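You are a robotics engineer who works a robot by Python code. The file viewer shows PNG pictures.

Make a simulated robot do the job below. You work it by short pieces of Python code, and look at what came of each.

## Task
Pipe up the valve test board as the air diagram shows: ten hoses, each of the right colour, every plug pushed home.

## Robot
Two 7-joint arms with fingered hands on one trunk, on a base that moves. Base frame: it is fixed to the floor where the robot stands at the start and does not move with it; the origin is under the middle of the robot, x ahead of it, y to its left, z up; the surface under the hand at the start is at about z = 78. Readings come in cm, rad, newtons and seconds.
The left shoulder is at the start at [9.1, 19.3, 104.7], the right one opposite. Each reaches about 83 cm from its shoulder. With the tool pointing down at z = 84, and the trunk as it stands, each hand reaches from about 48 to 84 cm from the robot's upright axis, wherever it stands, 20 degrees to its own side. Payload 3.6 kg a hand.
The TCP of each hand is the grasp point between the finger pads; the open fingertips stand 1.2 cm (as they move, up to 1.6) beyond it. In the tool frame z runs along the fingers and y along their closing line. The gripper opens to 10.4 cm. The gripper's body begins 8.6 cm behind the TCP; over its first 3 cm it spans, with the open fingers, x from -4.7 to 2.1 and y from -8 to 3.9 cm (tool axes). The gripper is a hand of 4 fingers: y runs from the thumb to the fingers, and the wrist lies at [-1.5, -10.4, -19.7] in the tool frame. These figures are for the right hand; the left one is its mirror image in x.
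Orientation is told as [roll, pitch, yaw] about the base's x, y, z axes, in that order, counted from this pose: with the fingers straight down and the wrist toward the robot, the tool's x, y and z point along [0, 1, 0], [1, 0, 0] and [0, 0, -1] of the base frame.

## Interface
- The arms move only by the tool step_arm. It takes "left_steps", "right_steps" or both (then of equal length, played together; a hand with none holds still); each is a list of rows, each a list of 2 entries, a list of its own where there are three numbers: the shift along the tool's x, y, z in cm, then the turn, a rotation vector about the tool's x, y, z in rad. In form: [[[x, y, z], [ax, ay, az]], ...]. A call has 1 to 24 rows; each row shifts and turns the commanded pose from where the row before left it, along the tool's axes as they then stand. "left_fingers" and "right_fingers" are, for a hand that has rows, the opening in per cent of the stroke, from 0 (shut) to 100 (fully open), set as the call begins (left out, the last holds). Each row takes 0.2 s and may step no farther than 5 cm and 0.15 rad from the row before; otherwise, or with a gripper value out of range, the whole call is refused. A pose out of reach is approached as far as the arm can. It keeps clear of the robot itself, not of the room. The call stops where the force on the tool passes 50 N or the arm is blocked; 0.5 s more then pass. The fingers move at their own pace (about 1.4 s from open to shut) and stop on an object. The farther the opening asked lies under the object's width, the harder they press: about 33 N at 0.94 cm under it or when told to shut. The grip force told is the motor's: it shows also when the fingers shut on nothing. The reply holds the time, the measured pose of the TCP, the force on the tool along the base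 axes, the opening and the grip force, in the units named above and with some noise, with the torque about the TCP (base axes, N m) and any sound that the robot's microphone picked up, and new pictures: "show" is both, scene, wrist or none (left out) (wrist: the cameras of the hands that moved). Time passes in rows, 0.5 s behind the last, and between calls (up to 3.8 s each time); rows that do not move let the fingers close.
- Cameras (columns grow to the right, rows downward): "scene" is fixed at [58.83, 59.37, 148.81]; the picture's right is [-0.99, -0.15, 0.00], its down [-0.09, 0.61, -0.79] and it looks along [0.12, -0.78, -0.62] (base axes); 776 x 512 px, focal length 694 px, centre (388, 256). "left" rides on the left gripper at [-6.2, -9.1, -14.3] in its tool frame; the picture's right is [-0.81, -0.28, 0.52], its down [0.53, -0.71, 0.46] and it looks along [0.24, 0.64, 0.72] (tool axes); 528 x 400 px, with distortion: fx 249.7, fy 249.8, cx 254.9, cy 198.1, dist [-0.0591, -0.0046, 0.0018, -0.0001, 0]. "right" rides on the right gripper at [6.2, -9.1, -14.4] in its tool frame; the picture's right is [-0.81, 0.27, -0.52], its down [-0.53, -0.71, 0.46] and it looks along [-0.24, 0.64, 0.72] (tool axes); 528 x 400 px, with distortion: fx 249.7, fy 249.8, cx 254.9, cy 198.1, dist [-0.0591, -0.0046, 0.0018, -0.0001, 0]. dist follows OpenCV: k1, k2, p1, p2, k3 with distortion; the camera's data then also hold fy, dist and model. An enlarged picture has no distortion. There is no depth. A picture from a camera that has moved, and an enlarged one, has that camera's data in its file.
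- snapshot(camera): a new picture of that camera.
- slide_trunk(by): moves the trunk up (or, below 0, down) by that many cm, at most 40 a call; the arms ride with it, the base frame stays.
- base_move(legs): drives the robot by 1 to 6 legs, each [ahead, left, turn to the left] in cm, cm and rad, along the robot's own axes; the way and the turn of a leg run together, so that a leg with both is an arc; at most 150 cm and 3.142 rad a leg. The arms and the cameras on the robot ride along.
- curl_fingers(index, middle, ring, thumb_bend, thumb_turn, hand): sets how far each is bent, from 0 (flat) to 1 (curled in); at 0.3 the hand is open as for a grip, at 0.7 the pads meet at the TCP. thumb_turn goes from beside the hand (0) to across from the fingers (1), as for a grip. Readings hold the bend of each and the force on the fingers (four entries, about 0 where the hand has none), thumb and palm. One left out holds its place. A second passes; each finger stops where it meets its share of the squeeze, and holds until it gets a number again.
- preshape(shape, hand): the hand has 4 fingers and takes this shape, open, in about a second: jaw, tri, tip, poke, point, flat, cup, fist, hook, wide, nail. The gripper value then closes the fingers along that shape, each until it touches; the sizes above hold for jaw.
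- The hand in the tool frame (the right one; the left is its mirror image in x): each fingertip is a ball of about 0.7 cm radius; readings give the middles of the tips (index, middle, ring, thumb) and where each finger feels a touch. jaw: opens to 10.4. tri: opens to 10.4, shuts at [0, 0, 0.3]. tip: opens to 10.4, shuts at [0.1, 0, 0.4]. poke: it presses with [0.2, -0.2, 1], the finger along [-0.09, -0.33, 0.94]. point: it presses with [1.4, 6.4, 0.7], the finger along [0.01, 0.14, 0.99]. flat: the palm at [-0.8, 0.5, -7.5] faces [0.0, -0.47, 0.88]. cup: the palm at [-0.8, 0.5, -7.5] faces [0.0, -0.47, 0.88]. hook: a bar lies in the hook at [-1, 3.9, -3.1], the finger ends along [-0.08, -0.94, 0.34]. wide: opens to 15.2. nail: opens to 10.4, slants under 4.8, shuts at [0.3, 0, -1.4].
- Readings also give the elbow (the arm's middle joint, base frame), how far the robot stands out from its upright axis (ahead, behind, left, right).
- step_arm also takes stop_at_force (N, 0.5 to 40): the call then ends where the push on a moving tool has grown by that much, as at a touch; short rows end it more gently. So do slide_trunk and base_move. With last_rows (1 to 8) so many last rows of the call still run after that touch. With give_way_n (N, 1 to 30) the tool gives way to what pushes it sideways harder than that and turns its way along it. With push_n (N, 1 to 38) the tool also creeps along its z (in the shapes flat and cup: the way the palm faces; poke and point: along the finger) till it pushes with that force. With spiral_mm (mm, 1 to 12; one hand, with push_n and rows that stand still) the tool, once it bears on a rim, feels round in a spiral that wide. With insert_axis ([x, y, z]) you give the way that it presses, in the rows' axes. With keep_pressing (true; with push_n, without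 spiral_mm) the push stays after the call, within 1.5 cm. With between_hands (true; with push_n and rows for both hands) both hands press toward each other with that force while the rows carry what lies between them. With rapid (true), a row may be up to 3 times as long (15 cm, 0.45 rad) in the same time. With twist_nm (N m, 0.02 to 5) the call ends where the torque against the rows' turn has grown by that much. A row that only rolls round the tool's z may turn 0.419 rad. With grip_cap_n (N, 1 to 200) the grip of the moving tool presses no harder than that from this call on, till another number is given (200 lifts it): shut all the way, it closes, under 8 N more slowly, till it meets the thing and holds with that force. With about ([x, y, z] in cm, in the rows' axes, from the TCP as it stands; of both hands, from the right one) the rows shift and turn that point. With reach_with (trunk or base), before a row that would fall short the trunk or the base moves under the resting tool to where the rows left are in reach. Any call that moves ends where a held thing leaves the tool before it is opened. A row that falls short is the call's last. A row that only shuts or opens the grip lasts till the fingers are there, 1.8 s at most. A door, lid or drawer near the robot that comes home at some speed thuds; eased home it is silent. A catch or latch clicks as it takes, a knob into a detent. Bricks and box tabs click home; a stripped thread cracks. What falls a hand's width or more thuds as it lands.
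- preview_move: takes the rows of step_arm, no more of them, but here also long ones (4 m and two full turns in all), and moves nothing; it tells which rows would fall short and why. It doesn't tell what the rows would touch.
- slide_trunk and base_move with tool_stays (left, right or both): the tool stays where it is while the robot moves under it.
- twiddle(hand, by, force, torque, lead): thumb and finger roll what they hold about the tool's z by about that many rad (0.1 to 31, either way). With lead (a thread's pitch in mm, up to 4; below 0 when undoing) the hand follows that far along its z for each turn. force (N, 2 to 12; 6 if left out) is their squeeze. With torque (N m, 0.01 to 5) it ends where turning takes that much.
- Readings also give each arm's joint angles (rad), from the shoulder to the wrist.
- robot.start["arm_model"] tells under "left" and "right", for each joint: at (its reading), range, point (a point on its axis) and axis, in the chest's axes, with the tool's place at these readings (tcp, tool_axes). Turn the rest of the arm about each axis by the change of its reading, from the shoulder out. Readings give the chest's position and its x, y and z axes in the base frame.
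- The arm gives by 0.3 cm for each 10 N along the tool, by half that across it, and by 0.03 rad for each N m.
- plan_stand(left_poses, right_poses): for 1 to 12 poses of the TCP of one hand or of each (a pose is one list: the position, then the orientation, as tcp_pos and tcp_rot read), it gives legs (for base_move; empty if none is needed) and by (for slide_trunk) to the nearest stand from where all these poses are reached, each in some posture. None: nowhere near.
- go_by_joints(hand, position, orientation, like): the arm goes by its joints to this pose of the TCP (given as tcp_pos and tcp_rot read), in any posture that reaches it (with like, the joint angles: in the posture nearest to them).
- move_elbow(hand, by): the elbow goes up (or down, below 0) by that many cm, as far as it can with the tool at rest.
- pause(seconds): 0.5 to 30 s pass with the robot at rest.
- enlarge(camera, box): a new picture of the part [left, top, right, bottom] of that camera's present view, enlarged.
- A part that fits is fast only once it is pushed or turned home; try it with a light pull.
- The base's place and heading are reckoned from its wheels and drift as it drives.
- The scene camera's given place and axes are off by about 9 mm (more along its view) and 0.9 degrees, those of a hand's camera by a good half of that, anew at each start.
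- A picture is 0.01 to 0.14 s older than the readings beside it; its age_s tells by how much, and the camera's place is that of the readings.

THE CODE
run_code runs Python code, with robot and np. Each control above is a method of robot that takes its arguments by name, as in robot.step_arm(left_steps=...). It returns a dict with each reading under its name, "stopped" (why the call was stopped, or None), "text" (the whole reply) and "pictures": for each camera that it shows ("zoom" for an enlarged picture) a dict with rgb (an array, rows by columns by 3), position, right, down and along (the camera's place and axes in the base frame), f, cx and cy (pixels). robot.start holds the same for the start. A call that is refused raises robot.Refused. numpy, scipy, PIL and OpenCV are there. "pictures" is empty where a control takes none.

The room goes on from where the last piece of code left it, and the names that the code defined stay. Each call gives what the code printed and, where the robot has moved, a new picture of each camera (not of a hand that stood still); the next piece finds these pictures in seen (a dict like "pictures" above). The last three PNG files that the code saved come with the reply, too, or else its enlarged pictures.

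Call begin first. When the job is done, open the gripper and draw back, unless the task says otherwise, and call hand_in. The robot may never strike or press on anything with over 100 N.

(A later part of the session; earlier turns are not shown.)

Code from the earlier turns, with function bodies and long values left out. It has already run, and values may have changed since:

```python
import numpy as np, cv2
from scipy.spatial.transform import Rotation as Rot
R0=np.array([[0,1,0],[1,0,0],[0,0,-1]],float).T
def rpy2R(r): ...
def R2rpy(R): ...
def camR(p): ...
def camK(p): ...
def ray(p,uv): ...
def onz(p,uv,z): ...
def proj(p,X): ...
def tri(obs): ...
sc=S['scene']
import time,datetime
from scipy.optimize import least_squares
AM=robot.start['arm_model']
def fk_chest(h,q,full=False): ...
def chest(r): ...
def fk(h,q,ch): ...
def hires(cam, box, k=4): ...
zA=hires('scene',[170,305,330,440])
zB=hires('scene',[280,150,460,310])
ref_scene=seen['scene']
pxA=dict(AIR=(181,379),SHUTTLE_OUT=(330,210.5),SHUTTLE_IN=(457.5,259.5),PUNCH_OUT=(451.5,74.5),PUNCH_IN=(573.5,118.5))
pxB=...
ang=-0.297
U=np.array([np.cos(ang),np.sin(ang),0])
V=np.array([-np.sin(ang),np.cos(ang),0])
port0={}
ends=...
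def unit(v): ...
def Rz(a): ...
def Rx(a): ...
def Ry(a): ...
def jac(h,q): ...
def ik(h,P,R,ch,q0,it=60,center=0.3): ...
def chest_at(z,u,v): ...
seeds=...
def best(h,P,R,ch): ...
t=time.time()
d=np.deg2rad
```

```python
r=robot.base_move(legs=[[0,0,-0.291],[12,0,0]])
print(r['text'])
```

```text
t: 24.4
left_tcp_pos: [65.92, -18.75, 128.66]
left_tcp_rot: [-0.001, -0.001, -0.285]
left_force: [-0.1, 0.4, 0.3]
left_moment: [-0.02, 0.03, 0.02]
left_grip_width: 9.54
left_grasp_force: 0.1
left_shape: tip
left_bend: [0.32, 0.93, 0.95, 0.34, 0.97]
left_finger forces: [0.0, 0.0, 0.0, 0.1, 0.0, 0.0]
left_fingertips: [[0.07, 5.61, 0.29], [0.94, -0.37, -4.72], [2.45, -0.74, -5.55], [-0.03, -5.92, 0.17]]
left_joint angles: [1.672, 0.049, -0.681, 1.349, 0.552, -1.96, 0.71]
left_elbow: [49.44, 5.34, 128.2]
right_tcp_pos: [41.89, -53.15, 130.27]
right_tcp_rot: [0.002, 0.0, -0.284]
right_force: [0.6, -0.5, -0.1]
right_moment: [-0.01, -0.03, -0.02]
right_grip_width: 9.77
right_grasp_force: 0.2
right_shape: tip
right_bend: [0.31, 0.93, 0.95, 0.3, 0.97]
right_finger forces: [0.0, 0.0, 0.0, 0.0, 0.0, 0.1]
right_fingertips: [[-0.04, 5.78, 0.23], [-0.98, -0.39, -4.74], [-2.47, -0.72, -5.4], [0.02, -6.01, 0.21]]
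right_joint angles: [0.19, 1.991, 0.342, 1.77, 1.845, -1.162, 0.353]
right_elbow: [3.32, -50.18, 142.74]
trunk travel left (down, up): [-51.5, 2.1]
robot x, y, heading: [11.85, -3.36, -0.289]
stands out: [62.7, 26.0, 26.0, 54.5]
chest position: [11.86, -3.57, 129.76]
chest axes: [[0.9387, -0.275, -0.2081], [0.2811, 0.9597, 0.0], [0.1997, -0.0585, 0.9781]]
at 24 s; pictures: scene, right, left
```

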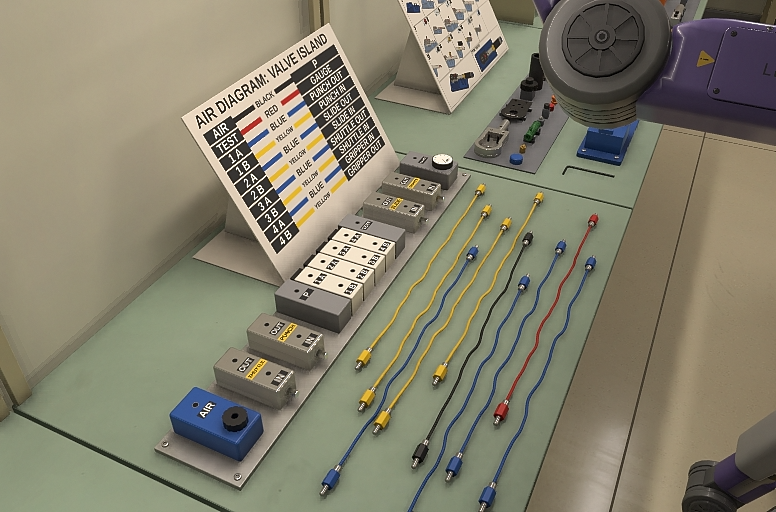

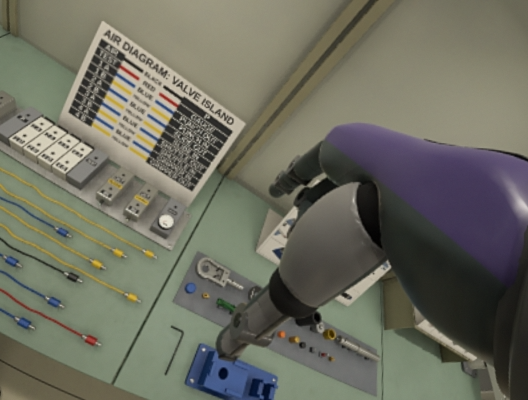

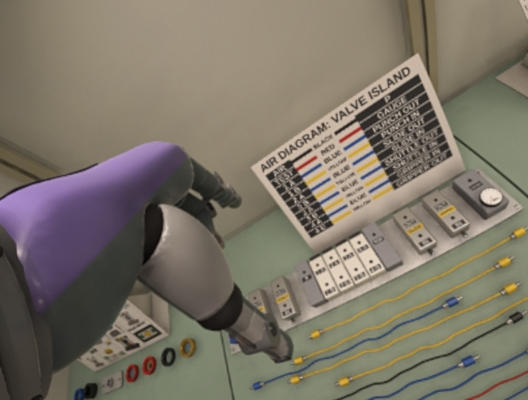

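```python
open('/workdir/lib.py','a').write('''
ANG=-0.297
TW=Rz(ANG)          # table -> base
d2r=np.pi/180
LAST={}
LOG=[]
def upd(r):
    LAST.clear();LAST.update({k:v for k,v in r.items() if k!='pictures'});return r
def pose(h,r=None):
    r=r or LAST
    return TW.T@np.array(r[h+'_tcp_pos']),TW.T@rpy2R(r[h+'_tcp_rot'])
def force(h,r=None):
    r=r or LAST
    return TW.T@np.array(r.get(h+'_mean force',r[h+'_force']))
def chT(r=None):
    c=chest(r or LAST);return TW.T@c[0],TW.T@c[1]
def mkrows(P0,R0_,P1,R1,ds=3.0,da=0.12,n=None):
    rv=Rot.from_matrix(R0_.T@R1).as_rotvec()
    if n is None: n=int(max(1,np.ceil(np.linalg.norm(P1-P0)/ds),np.ceil(np.linalg.norm(rv)/da)))
    rows=[];R=R0_
    for i in range(n):
        rows.append([(R.T@(P1-P0)/n).tolist(),(rv/n).tolist()])
        R=R@Rot.from_rotvec(rv/n).as_matrix()
    return rows
Z=[[0,0,0],[0,0,0]]
def step(h,rows,g=None,**kw):
    a={h+'_steps':rows}
    if g is not None: a[h+'_fingers']=g
    return upd(robot.step_arm(**a,**kw))
def move(h,P=None,R=None,g=None,ds=3.0,da=0.12,fix=0,quiet=False,**kw):
    P0,Rr=pose(h)
    P=P0 if P is None else np.array(P,float);R=Rr if R is None else R
    rows=mkrows(P0,Rr,P,R,ds,da)
    for i in range(0,len(rows),24):
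        r=step(h,rows[i:i+24],g,**kw);g=None
        if r['stopped']: print('STOP',h,r['stopped']);break
    for k in range(fix):
        if r['stopped']: break
        P0,Rr=pose(h);ea=np.linalg.norm(Rot.from_matrix(Rr.T@R).as_rotvec())
        if (np.linalg.norm(P-P0)<0.04 and ea<0.004) or np.linalg.norm(P-P0)>1.5: break
        r=step(h,mkrows(P0,Rr,P,R,ds,da),**kw)
    P0,Rr=pose(h);e=np.linalg.norm(P-P0);ea=np.linalg.norm(Rot.from_matrix(Rr.T@R).as_rotvec())
    if not quiet or e>0.5 or ea>0.03: print(h,'at',P0,'err %.2f %.3f'%(e,ea),'F',force(h),'elb',TW.T@np.array(LAST[h+'_elbow']),'q',np.array(LAST[h+'_joint angles']))
    return r
def prev(h,P,R):
    P0,Rr=pose(h)
    rows=mkrows(P0,Rr,np.array(P,float),R,n=8)
    return robot.preview_move(**{h+'_steps':rows})
def MIR(R):
    # mirror a right-hand orientation into a left-hand one (about v=0)
    return np.diag([1,-1,1.])@R@np.diag([-1,1,1.])
def ori(h,yaw=0,roll=0,pitch=0):
    R=Rz(yaw*d2r)@Rx(roll*d2r)@Ry(pitch*d2r)@R0
    return R if h=='right' else MIR(R)
''')
exec(open('/workdir/lib.py').read())
upd(r)
print(pose('left'),pose('right'))
print(prev('left',(62,24,118),ori('left',0,20,-15))['text'])
print(prev('right',(62,-24,118),ori('right',0,20,-15))['text'])
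print(ori('right',0,20,-15))
```

```text
(array([ 68.52,   1.36, 128.66]), array([[-0.01,  1.  ,  0.  ],
       [ 1.  ,  0.01, -0.  ],
       [-0.  ,  0.  , -1.  ]])) (array([ 55.61, -38.56, 130.27]), array([[-0.01,  1.  , -0.  ],
       [ 1.  ,  0.01,  0.  ],
       [ 0.  ,  0.  , -1.  ]]))
every row is in reach
left fingertips at the last pose, as now bent (base frame): [[71.7, 3.6, 119.0], [65.5, 7.6, 121.8], [65.5, 9.4, 121.9], [60.8, 5.9, 116.3]]
every row is in reach
right fingertips at the last pose, as now bent (base frame): [[57.6, -43.3, 119.3], [50.1, -43.0, 121.9], [49.1, -44.5, 122.0], [47.0, -38.9, 116.4]]
[[ 0.    0.97  0.26]
 [ 0.94 -0.09  0.33]
 [ 0.34  0.24 -0.91]]
at 27 s; pictures: scene
```

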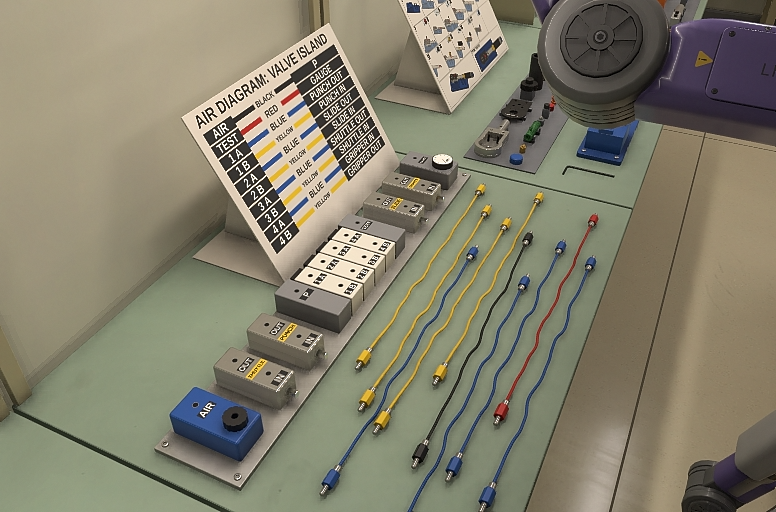

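```python
move('left',(62,22,120),ori('left',0,20,0))
move('right',(62,-22,120),ori('right',0,20,0))
r=upd(robot.slide_trunk(by=-12))
print(r['text'])
```

```text
left at [ 62.02  22.07 120.18] err 0.19 0.002 F [-0.26 -0.18  0.1 ] elb [ 32.71  42.69 120.53] q [ 1.2   0.88 -0.47  1.89  1.18 -1.56  0.77]
right at [ 62.   -21.9  119.96] err 0.10 0.005 F [-0.51  0.99  1.2 ] elb [ 26.99 -43.28 145.03] q [-0.31  2.2   0.47  1.92  1.84 -0.58  0.84]
t: 34.6
left_tcp_pos: [65.83, 2.99, 107.97]
left_tcp_rot: [-0.353, 0.001, -0.295]
left_force: [-0.2, -0.1, -0.1]
left_moment: [-0.02, -0.01, 0.0]
left_grip_width: 9.54
left_grasp_force: 0.2
left_shape: tip
left_bend: [0.32, 0.93, 0.95, 0.34, 0.97]
left_finger forces: [0.1, 0.0, 0.0, 0.1, 0.1, 0.0]
left_fingertips: [[0.07, 5.61, 0.29], [0.94, -0.37, -4.72], [2.45, -0.74, -5.55], [-0.03, -5.92, 0.17]]
left_joint angles: [1.384, 0.929, -0.307, 2.08, 1.227, -1.662, 0.853]
left_elbow: [46.84, 31.75, 106.0]
right_tcp_pos: [52.93, -39.18, 108.01]
right_tcp_rot: [0.345, -0.003, -0.304]
right_force: [0.1, -0.5, 0.1]
right_moment: [0.01, -0.01, -0.02]
right_grip_width: 9.77
right_grasp_force: 0.0
right_shape: tip
right_bend: [0.31, 0.93, 0.95, 0.3, 0.97]
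right_finger forces: [0.0, 0.1, 0.0, 0.0, 0.1, 0.1]
right_fingertips: [[-0.04, 5.78, 0.23], [-0.98, -0.39, -4.74], [-2.47, -0.72, -5.4], [0.02, -6.01, 0.21]]
right_joint angles: [0.141, 2.033, 0.464, 2.1, 1.7, -0.731, 0.96]
right_elbow: [12.94, -52.23, 129.37]
trunk travel left (down, up): [-39.5, 14.1]
robot x, y, heading: [11.87, -3.37, -0.289]
stands out: [56.4, 26.0, 51.6, 54.4]
chest position: [16.97, -5.13, 117.16]
chest axes: [[0.843, -0.2469, -0.4779], [0.2811, 0.9597, 0.0], [0.4587, -0.1343, 0.8784]]
at 35 s; pictures: scene, right, left
```

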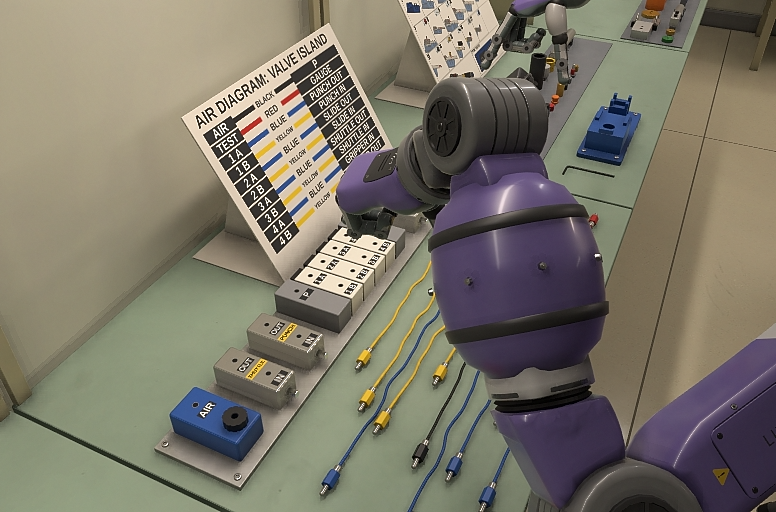

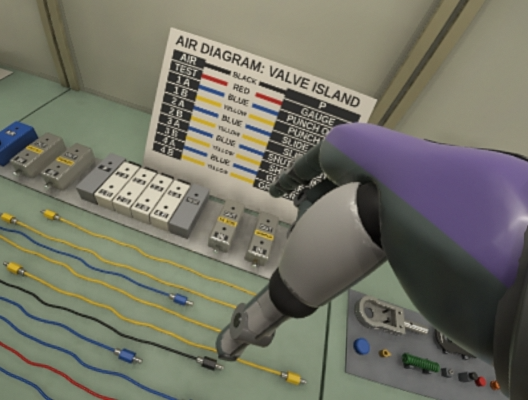

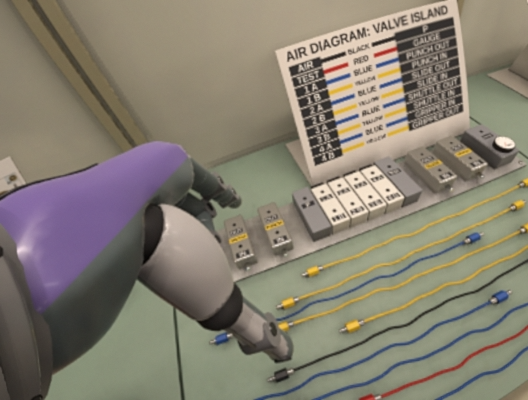

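```python
open('/workdir/lib.py','a').write('''
from PIL import Image
try: CAL
except NameError: CAL={'left':np.zeros(6),'right':np.zeros(6),'scene':np.zeros(6)}
def cor(p,cam,cal=None):
    c=CAL[cam] if cal is None else cal
    R=camR(p);u_,s_,vt=np.linalg.svd(R);R=u_@vt
    pos=TW.T@(np.array(p['position'])+R@c[:3]);R=TW.T@R@cv2.Rodrigues(np.array(c[3:6]))[0]
    q=dict(p);q.update(position=pos,right=R[:,0],down=R[:,1],along=R[:,2],raw={k:v for k,v in p.items() if k!='rgb'},cam=cam)
    return q
def snap(cam): return cor(robot.snapshot(camera=cam)['pictures'][cam],cam)
SZ={'left':(528,400),'right':(528,400),'scene':(776,512)}
def zoombox(cam,box):
    return cor(robot.enlarge(camera=cam,box=[int(round(b)) for b in box])['pictures']['zoom'],cam)
def zoomat(cam,uv,k):
    W,H=SZ[cam];w,h=W/k,H/k
    x=np.clip(uv[0]-w/2,0,W-w);y=np.clip(uv[1]-h/2,0,H-h)
    return zoombox(cam,[x,y,x+w,y+h])
def look(cam,X,k=4,p=None):
    p=p or snap(cam)
    return zoomat(cam,proj(p,X),k)
def holes(p,ports,tol=1.2,rad=0.33):
    g=p['rgb'].max(2).astype(np.float32);H,W=g.shape;out={}
    for n,X in ports.items():
        dep=(X-p['position'])@p['along']
        if dep<5: continue
        uv=proj(p,X);s=p['f']/dep
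        if not(6<uv[0]<W-6 and 6<uv[1]<H-6): continue
        ring=proj(p,X+rad*np.array([[np.cos(a),np.sin(a),0] for a in np.linspace(0,6.283,24,endpoint=False)]))
        A=cv2.contourArea(ring.astype(np.float32))
        w=int((tol+0.8)*s);x0=int(max(0,uv[0]-w));y0=int(max(0,uv[1]-w))
        sub=cv2.GaussianBlur(g[y0:int(uv[1]+w),x0:int(uv[0]+w)],(0,0),0.7)
        th=(np.percentile(sub,1)+np.percentile(sub,65))/2
        k,lab,st,ce=cv2.connectedComponentsWithStats((sub<th).astype(np.uint8))
        bestc=None
        C0=np.cov(ring.T)/2
        for i in range(1,k):
            if not 0.5*A<st[i,4]<1.7*A: continue
            yy,xx=np.nonzero(lab==i)
            if xx.min()==0 or yy.min()==0 or xx.max()==sub.shape[1]-1 or yy.max()==sub.shape[0]-1: continue
            C=np.cov(np.vstack([xx,yy]))
            fill=len(xx)/(4*np.pi*np.sqrt(max(np.linalg.det(C),1e-6)))
            sh=np.linalg.norm(C/np.trace(C)-C0/np.trace(C0))
            if fill<0.93 or sh>0.2: continue
            c=ce[i]+[x0,y0];dd=np.linalg.norm(c-uv)/s
            if dd<tol and (bestc is None or dd<bestc[0]): bestc=(dd,c)
        if bestc: out[n]=bestc[1]
    return out
def save(name,*ims):
    ims=[i['rgb'] if isinstance(i,dict) else i for i in ims]
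    h=max(i.shape[0] for i in ims)
    Image.fromarray(np.hstack([np.pad(i,((0,h-i.shape[0]),(0,0),(0,0))) for i in ims])).save(name+'.png')
def grid(name,ims,nc=2):
    ims=[i['rgb'] if isinstance(i,dict) else i for i in ims]
    h=max(i.shape[0] for i in ims);w=max(i.shape[1] for i in ims)
    ims=[np.pad(i,((0,h-i.shape[0]),(0,w-i.shape[1]),(0,0))) for i in ims]
    while len(ims)%nc: ims.append(np.zeros_like(ims[0]))
    Image.fromarray(np.vstack([np.hstack(ims[i:i+nc]) for i in range(0,len(ims),nc)])).save(name+'.png')
def mark(p,pts,col=(0,255,0),img=None,r=4):
    im=(p['rgb'] if img is None else img).copy()
    for q in pts:
        uv=q if len(q)==2 else proj(p,q)
        if np.abs(uv).max()<5000: cv2.drawMarker(im,(int(round(uv[0])),int(round(uv[1]))),col,cv2.MARKER_CROSS,2*r,1)
    return im
''')
exec(open('/workdir/lib.py').read())
PORT={n:TW.T@X for n,X in port0.items()}
ims=[]
for h in ['left','right']:
    p=snap(h)
    for n in ['2A','SHUTTLE_OUT' if h=='left' else 'SLIDE_OUT']:
        z=look(h,PORT[n],3,p);o=holes(z,PORT);print(h,{k:(v-proj(z,PORT[k])).round(0) for k,v in o.items()})
        ims.append(mark(z,o.values(),(255,0,0),mark(z,PORT.values())))
grid('a',ims)
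print(z['raw']['position'].tolist(),z['raw']['right'].tolist(),z['f'],z['cx'],z['cy'])
```

```text
left {'PUNCH_OUT': array([-3., 12.]), 'PUNCH_IN': array([-2., 14.]), 'P': array([-2., 11.]), '1A': array([-1., 10.]), '1B': array([ 0., 11.]), '2A': array([0., 9.]), '2B': array([ 1., 10.]), '3A': array([1., 8.]), '3B': array([2., 9.]), '4A': array([1., 7.]), '4B': array([3., 8.]), 'TEST': array([2., 7.]), 'SLIDE_OUT': array([4., 5.])}
left {'SHUTTLE_OUT': array([-5., 14.]), 'SHUTTLE_IN': array([-5., 16.]), 'PUNCH_OUT': array([-3., 13.]), 'PUNCH_IN': array([-2., 14.]), 'P': array([-2., 11.])}
right {'1A': array([-16.,  -2.]), '2A': array([-14.,  -1.]), '2B': array([-16.,   0.]), '3A': array([-11.,  -1.]), '3B': array([-13.,   1.]), '4A': array([-10.,  -0.]), '4B': array([-11.,   2.]), 'TEST': array([-8.,  0.]), 'SLIDE_OUT': array([-4.,  2.]), 'SLIDE_IN': array([-4.,  3.])}
right {'3A': array([-12.,  -1.]), '4A': array([-10.,  -0.]), '4B': array([-11.,   2.]), 'TEST': array([-8.,  1.]), 'SLIDE_OUT': array([-4.,  2.]), 'SLIDE_IN': array([-4.,  3.]), 'GRIPPER_OUT': array([-1.,  2.]), 'GRIPPER_IN': array([0., 4.])}
[44.45, -35.58, 123.64] [-0.0183, -0.9767, 0.2139] 732.1 323.9 173.4
at 38 s; pictures: a.png
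```

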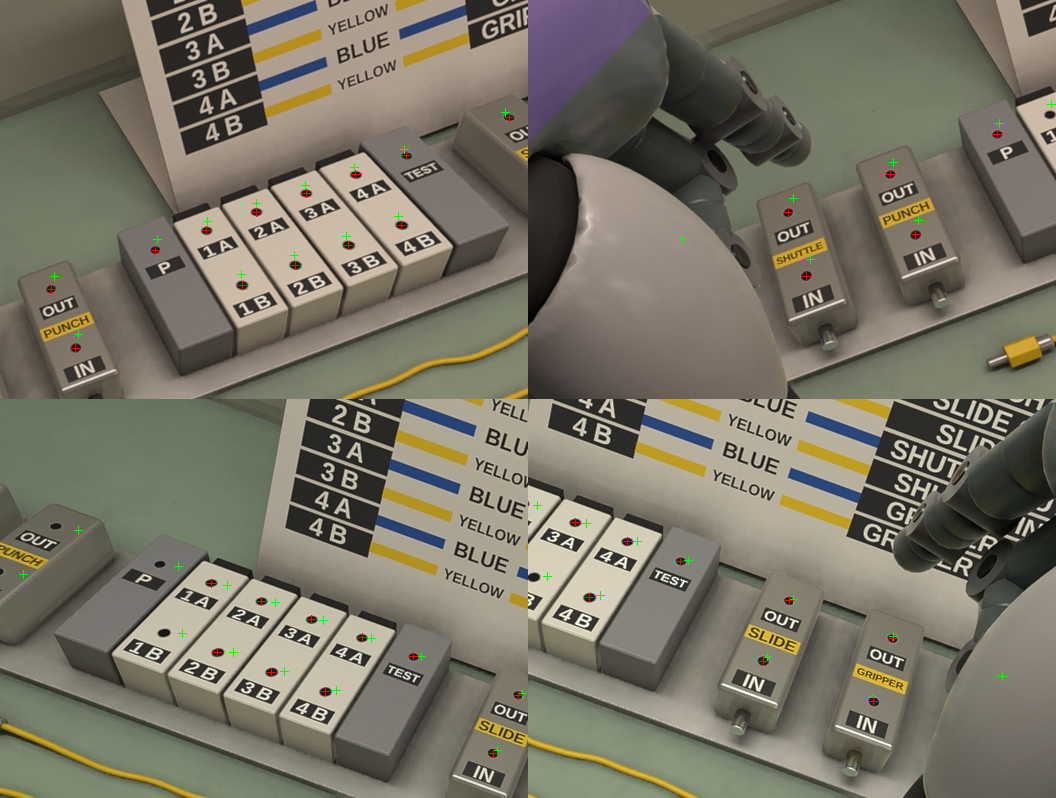

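```python
OBS=[]
def collect(h,tol=1.5):
    p=snap(h);done=set();tot=0;vid=len(set(o['vid'] for o in OBS))
    W,H=SZ[h]
    vis=[n for n,X in PORT.items() if (X-p['position'])@p['along']>5 and 15<proj(p,X)[0]<W-15 and 15<proj(p,X)[1]<H-15 and unit(X-p['position'])@p['along']>0.62]
    for n in ['2B','SHUTTLE_OUT','GRIPPER_OUT','4A','P','SLIDE_IN','PUNCH_IN','AIR','GAUGE']:
        if n in done or n not in vis: continue
        z=look(h,PORT[n],2.5,p);o=holes(z,PORT,tol)
        done|=set(o)|{n};tot+=len(o)
        if o: OBS.append(dict(cam=h,vid=vid,raw=z['raw'],uv=o))
    print('  view',vid,h,tot,'holes')
collect('left');collect('right')
move('right',(58,-38,108),ori('right',0,20,0))
views=[((68,12,100),(0,20,0)),((72,8,94),(0,45,0)),((72,20,95),(-20,30,0)),((72,4,95),(20,0,-15)),((74,6,95),(50,-25,0)),((74,12,94),(80,-40,0)),((72,0,100),(45,10,-10)),((66,10,102),(10,10,-25))]
for P,o in views:
    pr=prev('left',P,ori('left',*o))['text']
    if not pr.startswith('every'): print(P,o,pr);continue
    move('left',P,ori('left',*o));collect('left')
```

```text
view 0 left 41 holes
  view 1 right 53 holes
Traceback (most recent call last):
  File "code13", line 14, in <module>
    move('right',(58,-38,108),ori('right',0,20,0))
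    ~~~~^^^^^^^^^^^^^^^^^^^^^^^^^^^^^^^^^^^^^^^^^^
KeyError: 'right_tcp_pos'
at 41 s; pictures: 054_zoom.png, 055_zoom.png, 056_zoom.png
```

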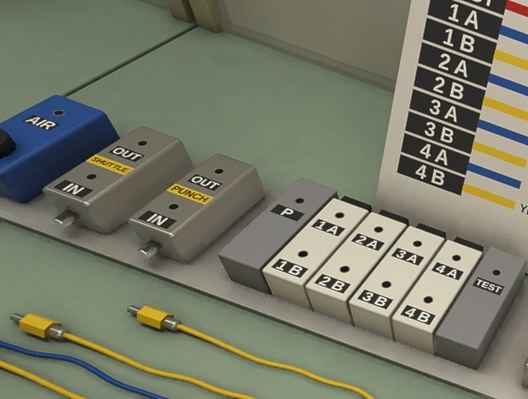

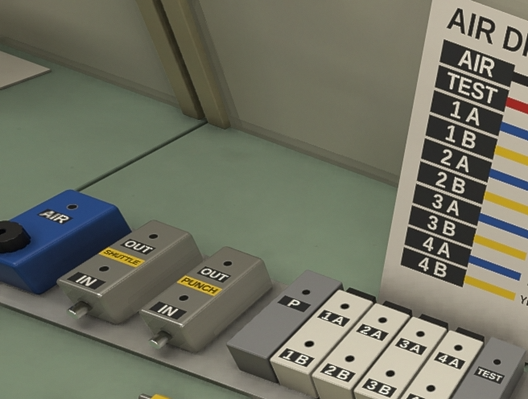

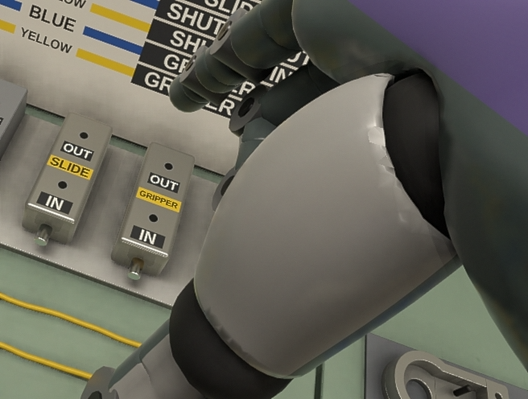

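```python
s=open('/workdir/lib.py').read().replace("LAST={}\nLOG=[]\n","try: LAST\nexcept NameError: LAST={}\n");open('/workdir/lib.py','w').write(s)
upd(robot.pause(seconds=0.5))
move('right',(58,-38,108),ori('right',0,20,0))
views=[((68,12,100),(0,20,0)),((72,8,94),(0,45,0)),((72,20,95),(-20,30,0)),((72,4,95),(20,0,-15)),((74,6,95),(50,-25,0)),((74,12,94),(80,-40,0)),((72,0,100),(45,10,-10)),((66,10,102),(10,10,-25))]
for P,o in views:
    pr=prev('left',P,ori('left',*o))['text']
    if not pr.startswith('every'): print(P,o,pr);continue
    move('left',P,ori('left',*o));collect('left')
save('a',snap('right'))
```

```text
right at [ 58.02 -38.14 108.01] err 0.14 0.009 F [-0.21  0.35  0.1 ] elb [ 22.64 -49.87 111.78] q [ 0.5   1.38  0.49  1.88  1.64 -1.38  0.39]
left at [ 67.93  11.77 100.06] err 0.24 0.004 F [-0.81  0.59  0.3 ] elb [ 40.79  36.84 101.74] q [ 1.39  0.64 -0.59  1.97  0.87 -1.55  0.93]
  view 2 left 28 holes
left at [71.95  8.33 93.94] err 0.34 0.010 F [ 0.28 -0.23 -0.5 ] elb [37.67 34.67 95.88] q [ 1.14  0.54 -0.46  1.72  1.02 -1.09  0.78]
  view 3 left 26 holes
left at [71.98 20.3  94.87] err 0.33 0.007 F [ 0.14 -0.79 -0.5 ] elb [35.41 38.94 98.19] q [ 1.13  0.72 -0.41  1.88  0.72 -1.32  1.08]
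  view 4 left 14 holes
left at [71.99  3.42 94.85] err 0.60 0.008 F [ 0.17  0.47 -0.6 ] elb [42.8  31.19 99.49] q [ 1.39  0.46 -0.86  1.87  0.48 -1.31  0.63]
  view 5 left 27 holes
left at [74.18  6.29 95.13] err 0.37 0.007 F [-1.1   0.19  0.3 ] elb [ 45.69  31.84 105.13] q [ 1.63  0.48 -1.04  1.7   0.75 -1.3  -0.01]
  view 6 left 19 holes
left at [73.95 12.08 93.86] err 0.17 0.004 F [ 1.13 -0.28  0.4 ] elb [ 39.99  40.14 104.99] q [ 1.53  0.79 -1.04  1.8   1.05 -0.87 -0.72]
  view 7 left 30 holes
left at [ 71.88   0.01 100.07] err 0.13 0.005 F [-0.6  -0.08  0.  ] elb [ 46.64  31.74 106.04] q [ 1.66  0.46 -0.91  1.57  1.22 -1.18  0.17]
  view 8 left 12 holes
left at [ 65.92   9.97 102.24] err 0.26 0.010 F [-0.4   0.61 -0.7 ] elb [ 38.25  40.73 102.75] q [ 1.37  0.8  -0.8   2.3   0.47 -1.33  1.07]
  view 9 left 34 holes
at 64 s; pictures: scene, right, left, a.png
```

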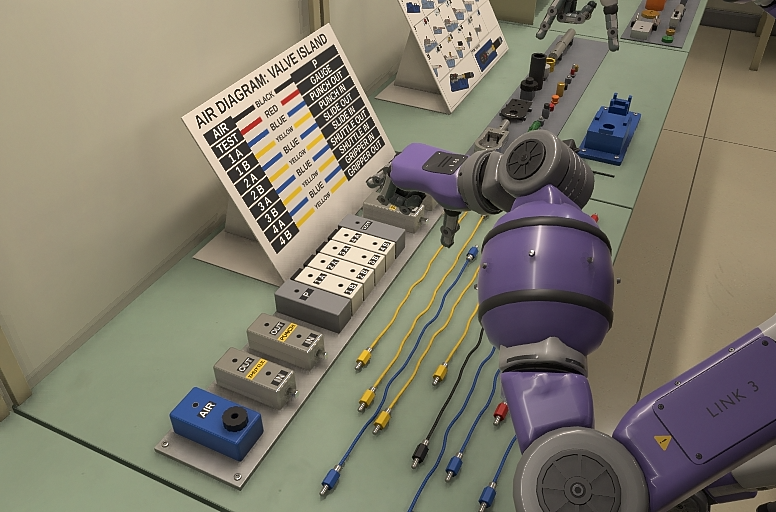

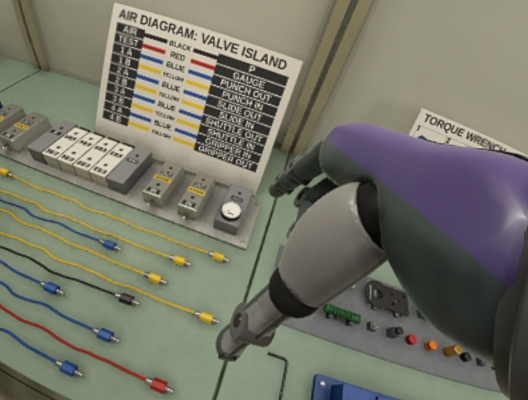

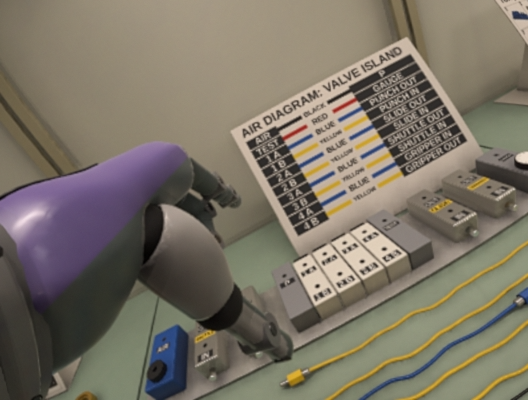

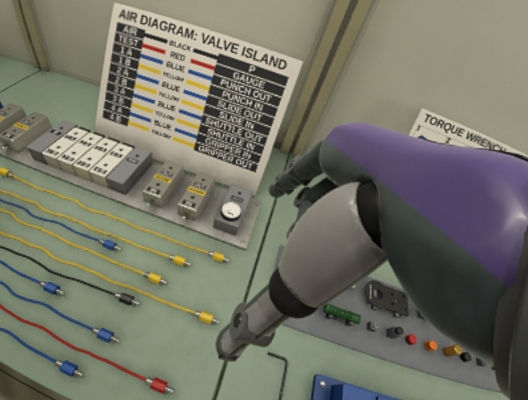

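```python
move('left',(56,42,108),ori('left',0,20,0));collect('left')
for P,o in views:
    P=(P[0],-P[1],P[2])
    pr=prev('right',P,ori('right',*o))['text']
    if not pr.startswith('every'): print(P,o,pr);continue
    move('right',P,ori('right',*o));collect('right')
names=list(PORT)
def bundle(useoff=True):
    sc_obs=[dict(cam='scene',vid=-1,raw={k:v for k,v in z.items() if k!='rgb'},uv={n:np.array(u,float) for n,u in px.items()}) for z,px in ((zA,pxA),(zB,pxB))]
    ob=OBS+sc_obs;nv=max(o['vid'] for o in OBS)+1
    x0=np.r_[CAL['left'],CAL['right'],CAL['scene'],np.concatenate([PORT[n] for n in names]),np.zeros(6*nv)]
    def res(x):
        cal=dict(left=x[:6],right=x[6:12],scene=x[12:18]);Pp=dict(zip(names,x[18:78].reshape(-1,3)));off=x[78:].reshape(-1,6)
        out=[]
        for o in ob:
            c=cal[o['cam']]+(off[o['vid']] if o['vid']>=0 else 0)
            p=cor(o['raw'],o['cam'],c)
            X=np.array([Pp[n] for n in o['uv']]);cc=(X-p['position'])@camR(p)
            uv=cc[:,:2]/cc[:,2:]*p['f']+[p['cx'],p['cy']]
            out.append(((uv-np.array(list(o['uv'].values())))/p['f']/(0.002 if o['vid']>=0 else 0.0005)).ravel())
        out.append((off/[.04,.04,.04,.002,.002,.002]).ravel())
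        out.append(x[:12]/np.tile([.4,.4,.4,.01,.01,.01],2));out.append(x[12:18]/[2,2,2,.03,.03,.03])
        return np.concatenate(out)
    s=least_squares(res,x0,loss='soft_l1')
    return s
s=bundle();x=s.x
np.set_printoptions(precision=3)
print(x[:6],x[6:12],x[12:18]);print('rms',np.sqrt(np.mean(s.fun**2)))
for n,X in zip(names,x[18:78].reshape(-1,3)): print(n,X)
print(x[78:].reshape(-1,6))
save('a',snap('left'))
```

```text
left at [ 56.36  42.23 108.06] err 0.43 0.009 F [0.01 0.32 0.6 ] elb [ 17.02  50.47 121.35] q [ 1.24  1.78 -0.56  1.8   2.02 -1.03  0.15]
  view 10 left 27 holes
right at [ 67.75 -11.88  99.84] err 0.32 0.002 F [-0.68  0.52 -0.6 ] elb [ 39.62 -38.71 130.47] q [-0.34  2.39  0.67  1.99  1.28 -0.52  1.52]
  view 11 right 35 holes
right at [72.07 -8.27 94.26] err 0.38 0.004 F [-0.57 -0.18 -0.1 ] elb [ 42.59 -39.91 121.05] q [-0.77  2.33  0.85  1.74  1.08 -0.11  1.7 ]
  view 12 right 20 holes
right at [ 72.14 -19.8   94.68] err 0.40 0.008 F [-0.05  0.51 -0.1 ] elb [ 37.79 -44.1  121.33] q [-0.69  2.12  0.92  1.9   0.9  -0.61  1.84]
  view 13 right 12 holes
right at [71.63 -3.65 95.03] err 0.51 0.007 F [-0.65  0.43  0.6 ] elb [ 46.11 -34.47 122.78] q [-0.76  2.54  1.04  1.91  0.67 -0.78  1.5 ]
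  view 14 right 20 holes
right at [74.01 -6.1  94.9 ] err 0.14 0.011 F [ 0.19  0.06 -1.  ] elb [ 47.05 -33.34 120.12] q [-0.92  2.56  1.26  1.71  1.   -0.86  0.42]
  view 15 right 18 holes
right at [ 74.06 -12.27  94.05] err 0.28 0.014 F [ 0.68 -0.52  0.5 ] elb [ 42.06 -40.31 120.25] q [-0.85  2.3   1.05  1.81  1.06 -0.34 -0.26]
  view 16 right 23 holes
right at [72.22  0.03 99.92] err 0.24 0.010 F [ 0.09 -0.29 -0.3 ] elb [ 46.85 -33.69 122.28] q [-0.83  2.55  1.22  1.57  1.81 -0.53  0.21]
  view 17 right 13 holes
right at [ 65.94  -9.89 102.16] err 0.20 0.004 F [-0.12 -0.98 -0.2 ] elb [ 38.94 -43.31 120.24] q [-0.83  2.15  1.23  2.31  0.46 -1.02  1.7 ]
  view 18 right 41 holes
[ 0.333 -0.754  0.231  0.     0.001  0.009] [-0.443 -0.022  0.951 -0.001  0.012  0.002] [ 0.209 -0.498 -0.42  -0.001  0.003 -0.003]
rms 0.31210600600590216
AIR [83.571 33.612 82.575]
SHUTTLE_OUT [83.56  25.412 82.595]
SHUTTLE_IN [78.344 25.415 82.589]
PUNCH_OUT [83.519 17.892 82.597]
PUNCH_IN [78.319 17.919 82.594]
P [83.483  9.984 82.583]
1A [83.468  6.074 82.588]
1B [78.26   6.094 82.594]
2A [83.459  2.27  82.587]
2B [78.241  2.289 82.604]
3A [83.434 -1.531 82.603]
3B [78.224 -1.514 82.611]
4A [83.415 -5.33  82.616]
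4B [78.203 -5.311 82.626]
TEST [83.391 -9.23  82.622]
SLIDE_OUT [ 83.366 -17.131  82.624]
SLIDE_IN [ 78.149 -17.101  82.64 ]
GRIPPER_OUT [ 83.341 -24.644  82.635]
GRIPPER_IN [ 78.123 -24.601  82.653]
GAUGE [ 83.31  -32.832  82.63 ]
[[ 0.015 -0.001  0.    -0.     0.001 -0.   ]
 [-0.009  0.01  -0.006 -0.001 -0.002  0.   ]
 [ 0.003 -0.002 -0.005  0.     0.     0.   ]
 [-0.017 -0.003 -0.024  0.    -0.    -0.   ]
 [ 0.018 -0.     0.029  0.    -0.    -0.001]
 [-0.023 -0.006 -0.075  0.    -0.001 -0.001]
 [ 0.015  0.022  0.012 -0.001  0.001  0.001]
 [ 0.002 -0.035  0.004  0.002  0.001  0.001]
 [-0.015  0.009  0.012 -0.001 -0.002  0.   ]
 [ 0.014  0.009  0.014 -0.001 -0.    -0.   ]
 [-0.01  -0.002  0.     0.001 -0.     0.001]
 [ 0.019  0.022 -0.003 -0.002  0.002 -0.001]
 [-0.069 -0.005  0.013  0.001 -0.003  0.002]
 [ 0.024 -0.008  0.019  0.001  0.006 -0.001]
 [-0.001 -0.01  -0.006 -0.     0.     0.   ]
 [-0.012 -0.014 -0.007  0.    -0.001 -0.   ]
 [ 0.003  0.029 -0.001 -0.001 -0.    -0.002]
 [ 0.001 -0.001 -0.001  0.    -0.    -0.   ]
 [ 0.013 -0.019 -0.001  0.002  0.001  0.002]]
at 92 s; pictures: scene, right, left, a.png
```

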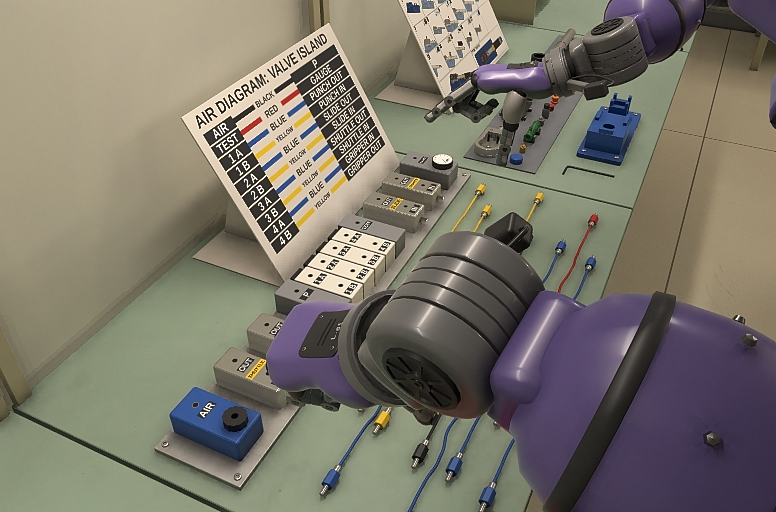

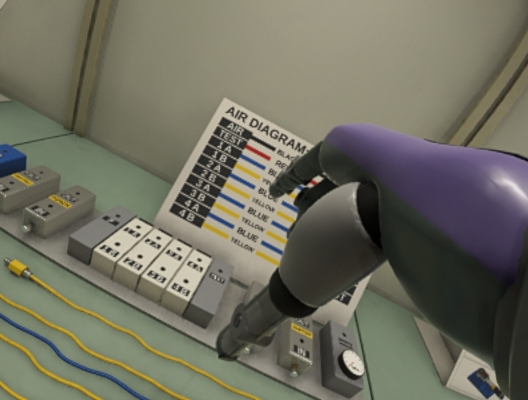

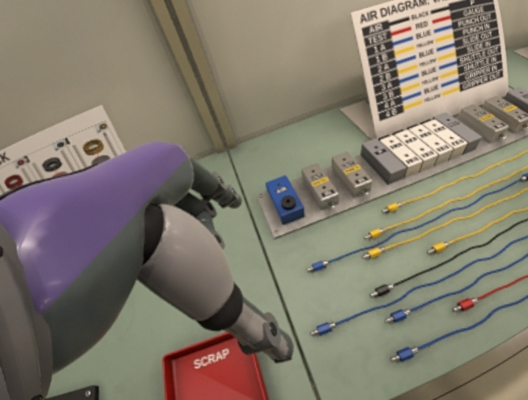

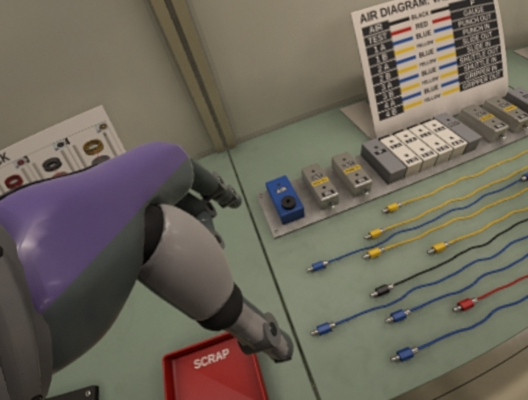

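```python
CAL['left']=x[:6].copy();CAL['right']=x[6:12].copy();CAL['scene']=x[12:18].copy()
PORT={n:X.copy() for n,X in zip(names,x[18:78].reshape(-1,3))}
import pickle;pickle.dump((CAL,PORT),open('/workdir/cal.pkl','wb'))
np.set_printoptions(precision=2)
SC=cor(ref_scene,'scene')
X=onz(SC,(330,480),78.7);print(X)
za=look('scene',X,12);zb=look('left',X,12)
zc=look('scene',pose('right')[0]+[-5,0,5],4)
save('a',za,zb);save('b',zc)
print(za['f'],zb['f'])
```

```text
[64.99 33.54 78.7 ]
8411.3 2401.8
at 95 s; pictures: a.png, b.png
```

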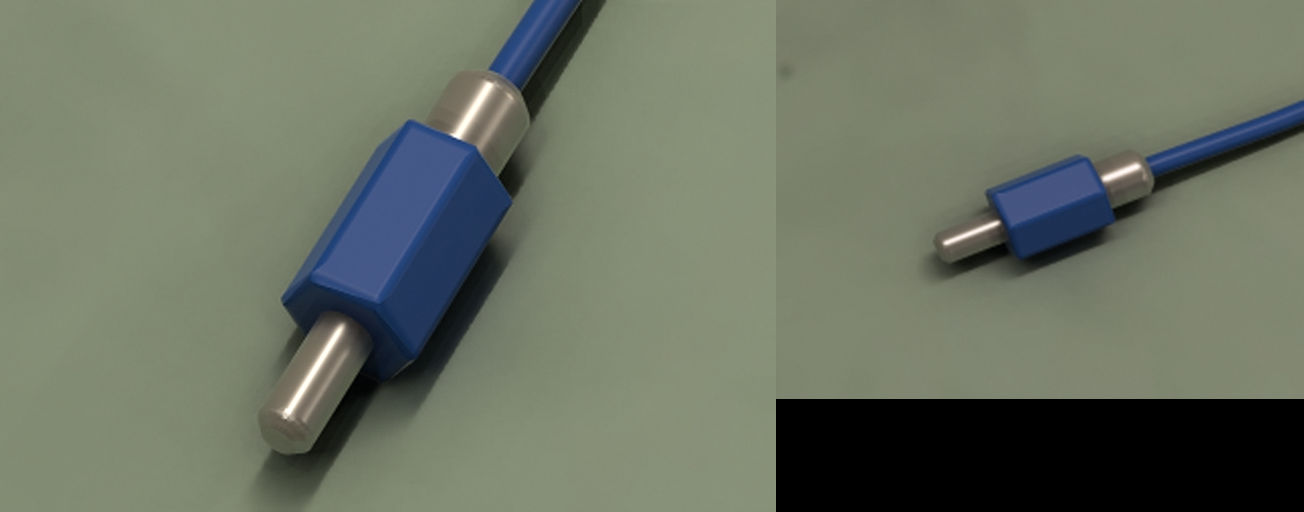

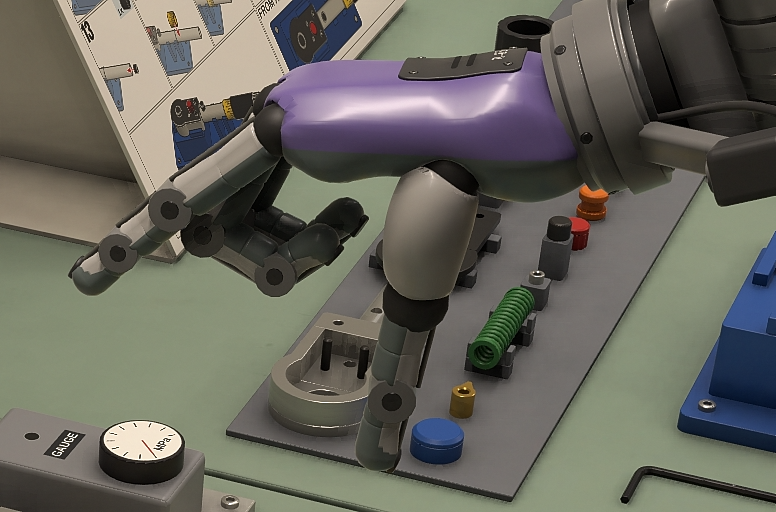

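```python
pts=dict(tip=((284,433),(940-776,247)),fr_near=((413,359),(1022-776,258)),rear_near=((511,201),(1113-776,221)),fr_top_near=((382,301),(1008-776,227)),rear_top_near=((476,147),(1103-776,187)),fr_top_far=((319,279),(990-776,194)),rear_top_far=((411,121),(1083-776,156)),hose=((510,82),(1151-776,168)))
for n,(a,b) in pts.items():
    X,e=tri([(za,a),(zb,b)]);print(n,X,np.round(e,3),onz(za,a,78.7))
r=step('right',[Z],g=14)
print(r['right_fingertips'])
zc=look('scene',pose('right')[0]+[-2,0,3],7);zd=look('left',pose('right')[0]+[-2,0,3],5)
P,R=pose('right')
ft=[P+R@np.array(f) for f in r['right_fingertips']]
ax=[P+R@np.array([0,0,-k]) for k in range(0,8)]
save('b',mark(zc,ax,(255,0,0),mark(zc,ft)),mark(zd,ft))
```

```text
tip [64.96 35.55 78.51] [0.04 0.04] [64.94 35.64 78.7 ]
fr_near [64.3  34.2  78.28] [0.06 0.06] [64.22 34.42 78.7 ]
rear_near [64.24 32.36 78.47] [0.05 0.05] [64.21 32.48 78.7 ]
fr_top_near [64.56 34.31 79.25] [0.03 0.03] [64.8  33.99 78.7 ]
rear_top_near [64.64 32.34 79.11] [0.02 0.02] [64.81 32.09 78.7 ]
fr_top_far [65.26 34.34 79.22] [0.01 0.01] [65.46 34.04 78.7 ]
rear_top_far [65.3  32.42 79.22] [0.03 0.03] [65.52 32.11 78.7 ]
hose [64.85 31.26 78.63] [0.04 0.04] [64.86 31.3  78.7 ]
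[[0.03, 1.42, 0.42], [-0.98, -0.39, -4.74], [-2.47, -0.72, -5.4], [0.04, -1.54, 0.26]]
at 99 s; pictures: scene, right, b.png
```

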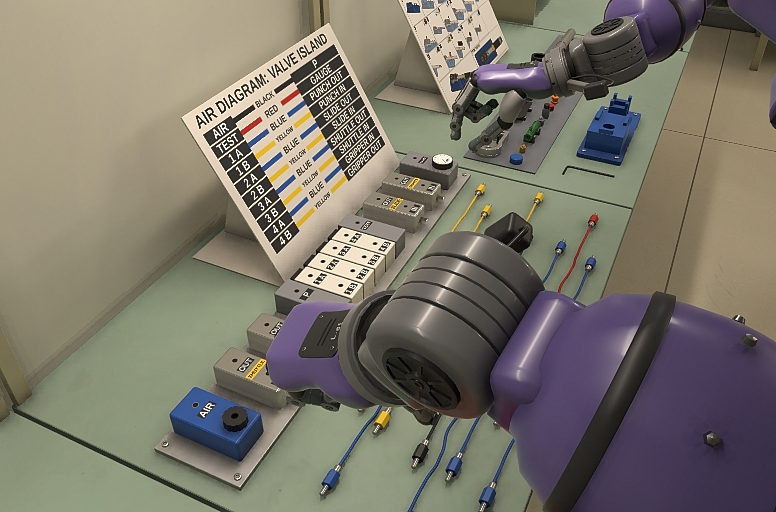

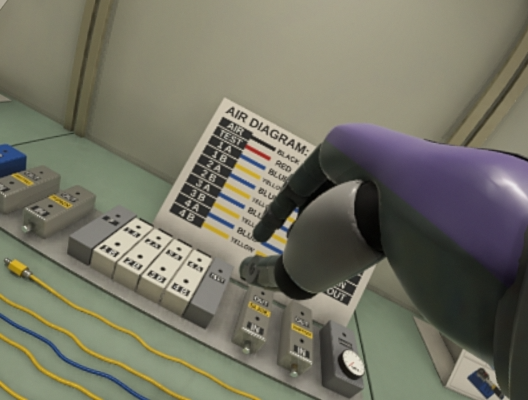

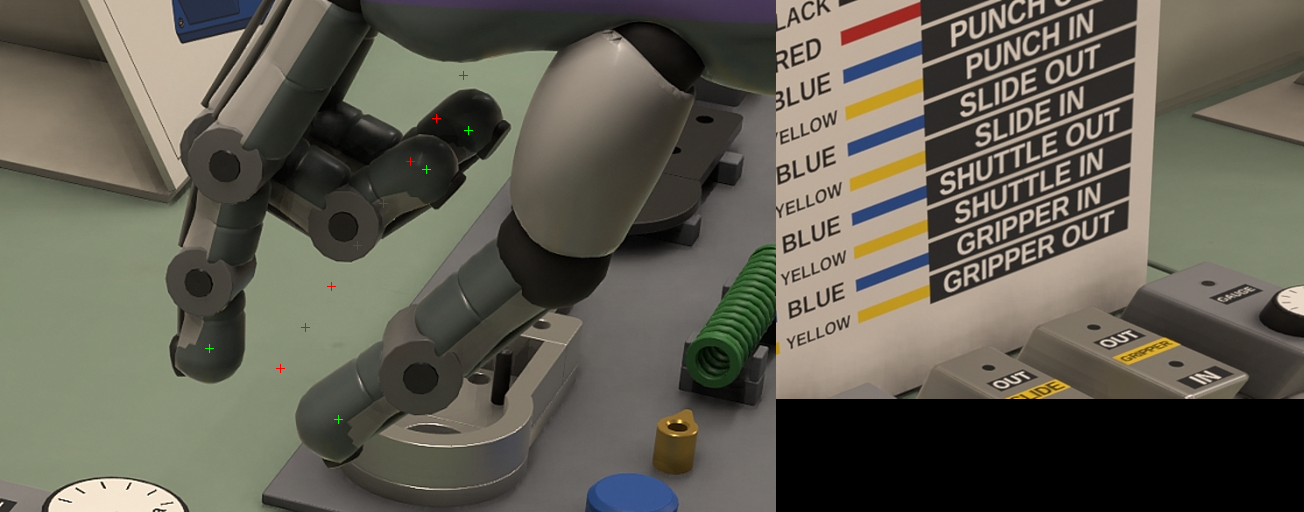

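```python
move('right',(62,-22,112),ori('right',0,20,0),g=25)
P=np.array([60,-12,110.]);R=ori('right',0,40,0)
r=upd(robot.go_by_joints(hand='right',position=(TW@P).tolist(),orientation=R2rpy(TW@R).tolist(),like=[1.3,0.8,-0.8,1.9,0.8,-1.1,1.2]))
print(r['stopped'],r['right_joint angles'],TW.T@np.array(r['right_elbow']))
move('left',(52,50,112),ori('left',0,20,0))
X=onz(SC,(502,411),78.6);print(X)
print(prev('right',X+[0,0,0.5],ori('right',0,45,0))['text'])
move('right',X+[0,0,8],ori('right',0,45,0),fix=1)
za=look('scene',X,10);zb=look('right',X,5)
save('a',za,zb)
```

```text
right at [ 61.91 -22.01 111.97] err 0.09 0.002 F [ 0.44 -0.07 -0.2 ] elb [ 29.93 -47.86 123.28] q [-0.41  1.87  1.26  2.05  1.63 -1.1   0.94]
None [1.571, 1.152, -0.719, 2.232, 1.384, -1.133, 1.272] [ 33.9  -46.5  112.22]
left at [ 52.    49.87 111.81] err 0.23 0.004 F [-0.57 -0.18  0.1 ] elb [ 14.49  50.05 123.12] q [ 1.39  1.85 -0.69  1.57  2.18 -1.21 -0.1 ]
[50.   14.97 78.6 ]
every row is in reach
right fingertips at the last pose, as now bent (base frame): [[54.1, -0.5, 78.7], [50.7, -3.9, 81.7], [49.9, -5.4, 81.1], [50.3, 0.6, 78.8]]
right at [49.86 14.98 86.55] err 0.15 0.002 F [0.41 0.02 1.1 ] elb [ 36.61 -27.95  91.8 ] q [ 1.07  0.38 -1.3   2.2   0.02 -1.2   1.83]
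at 113 s; pictures: scene, right, left, a.png
```

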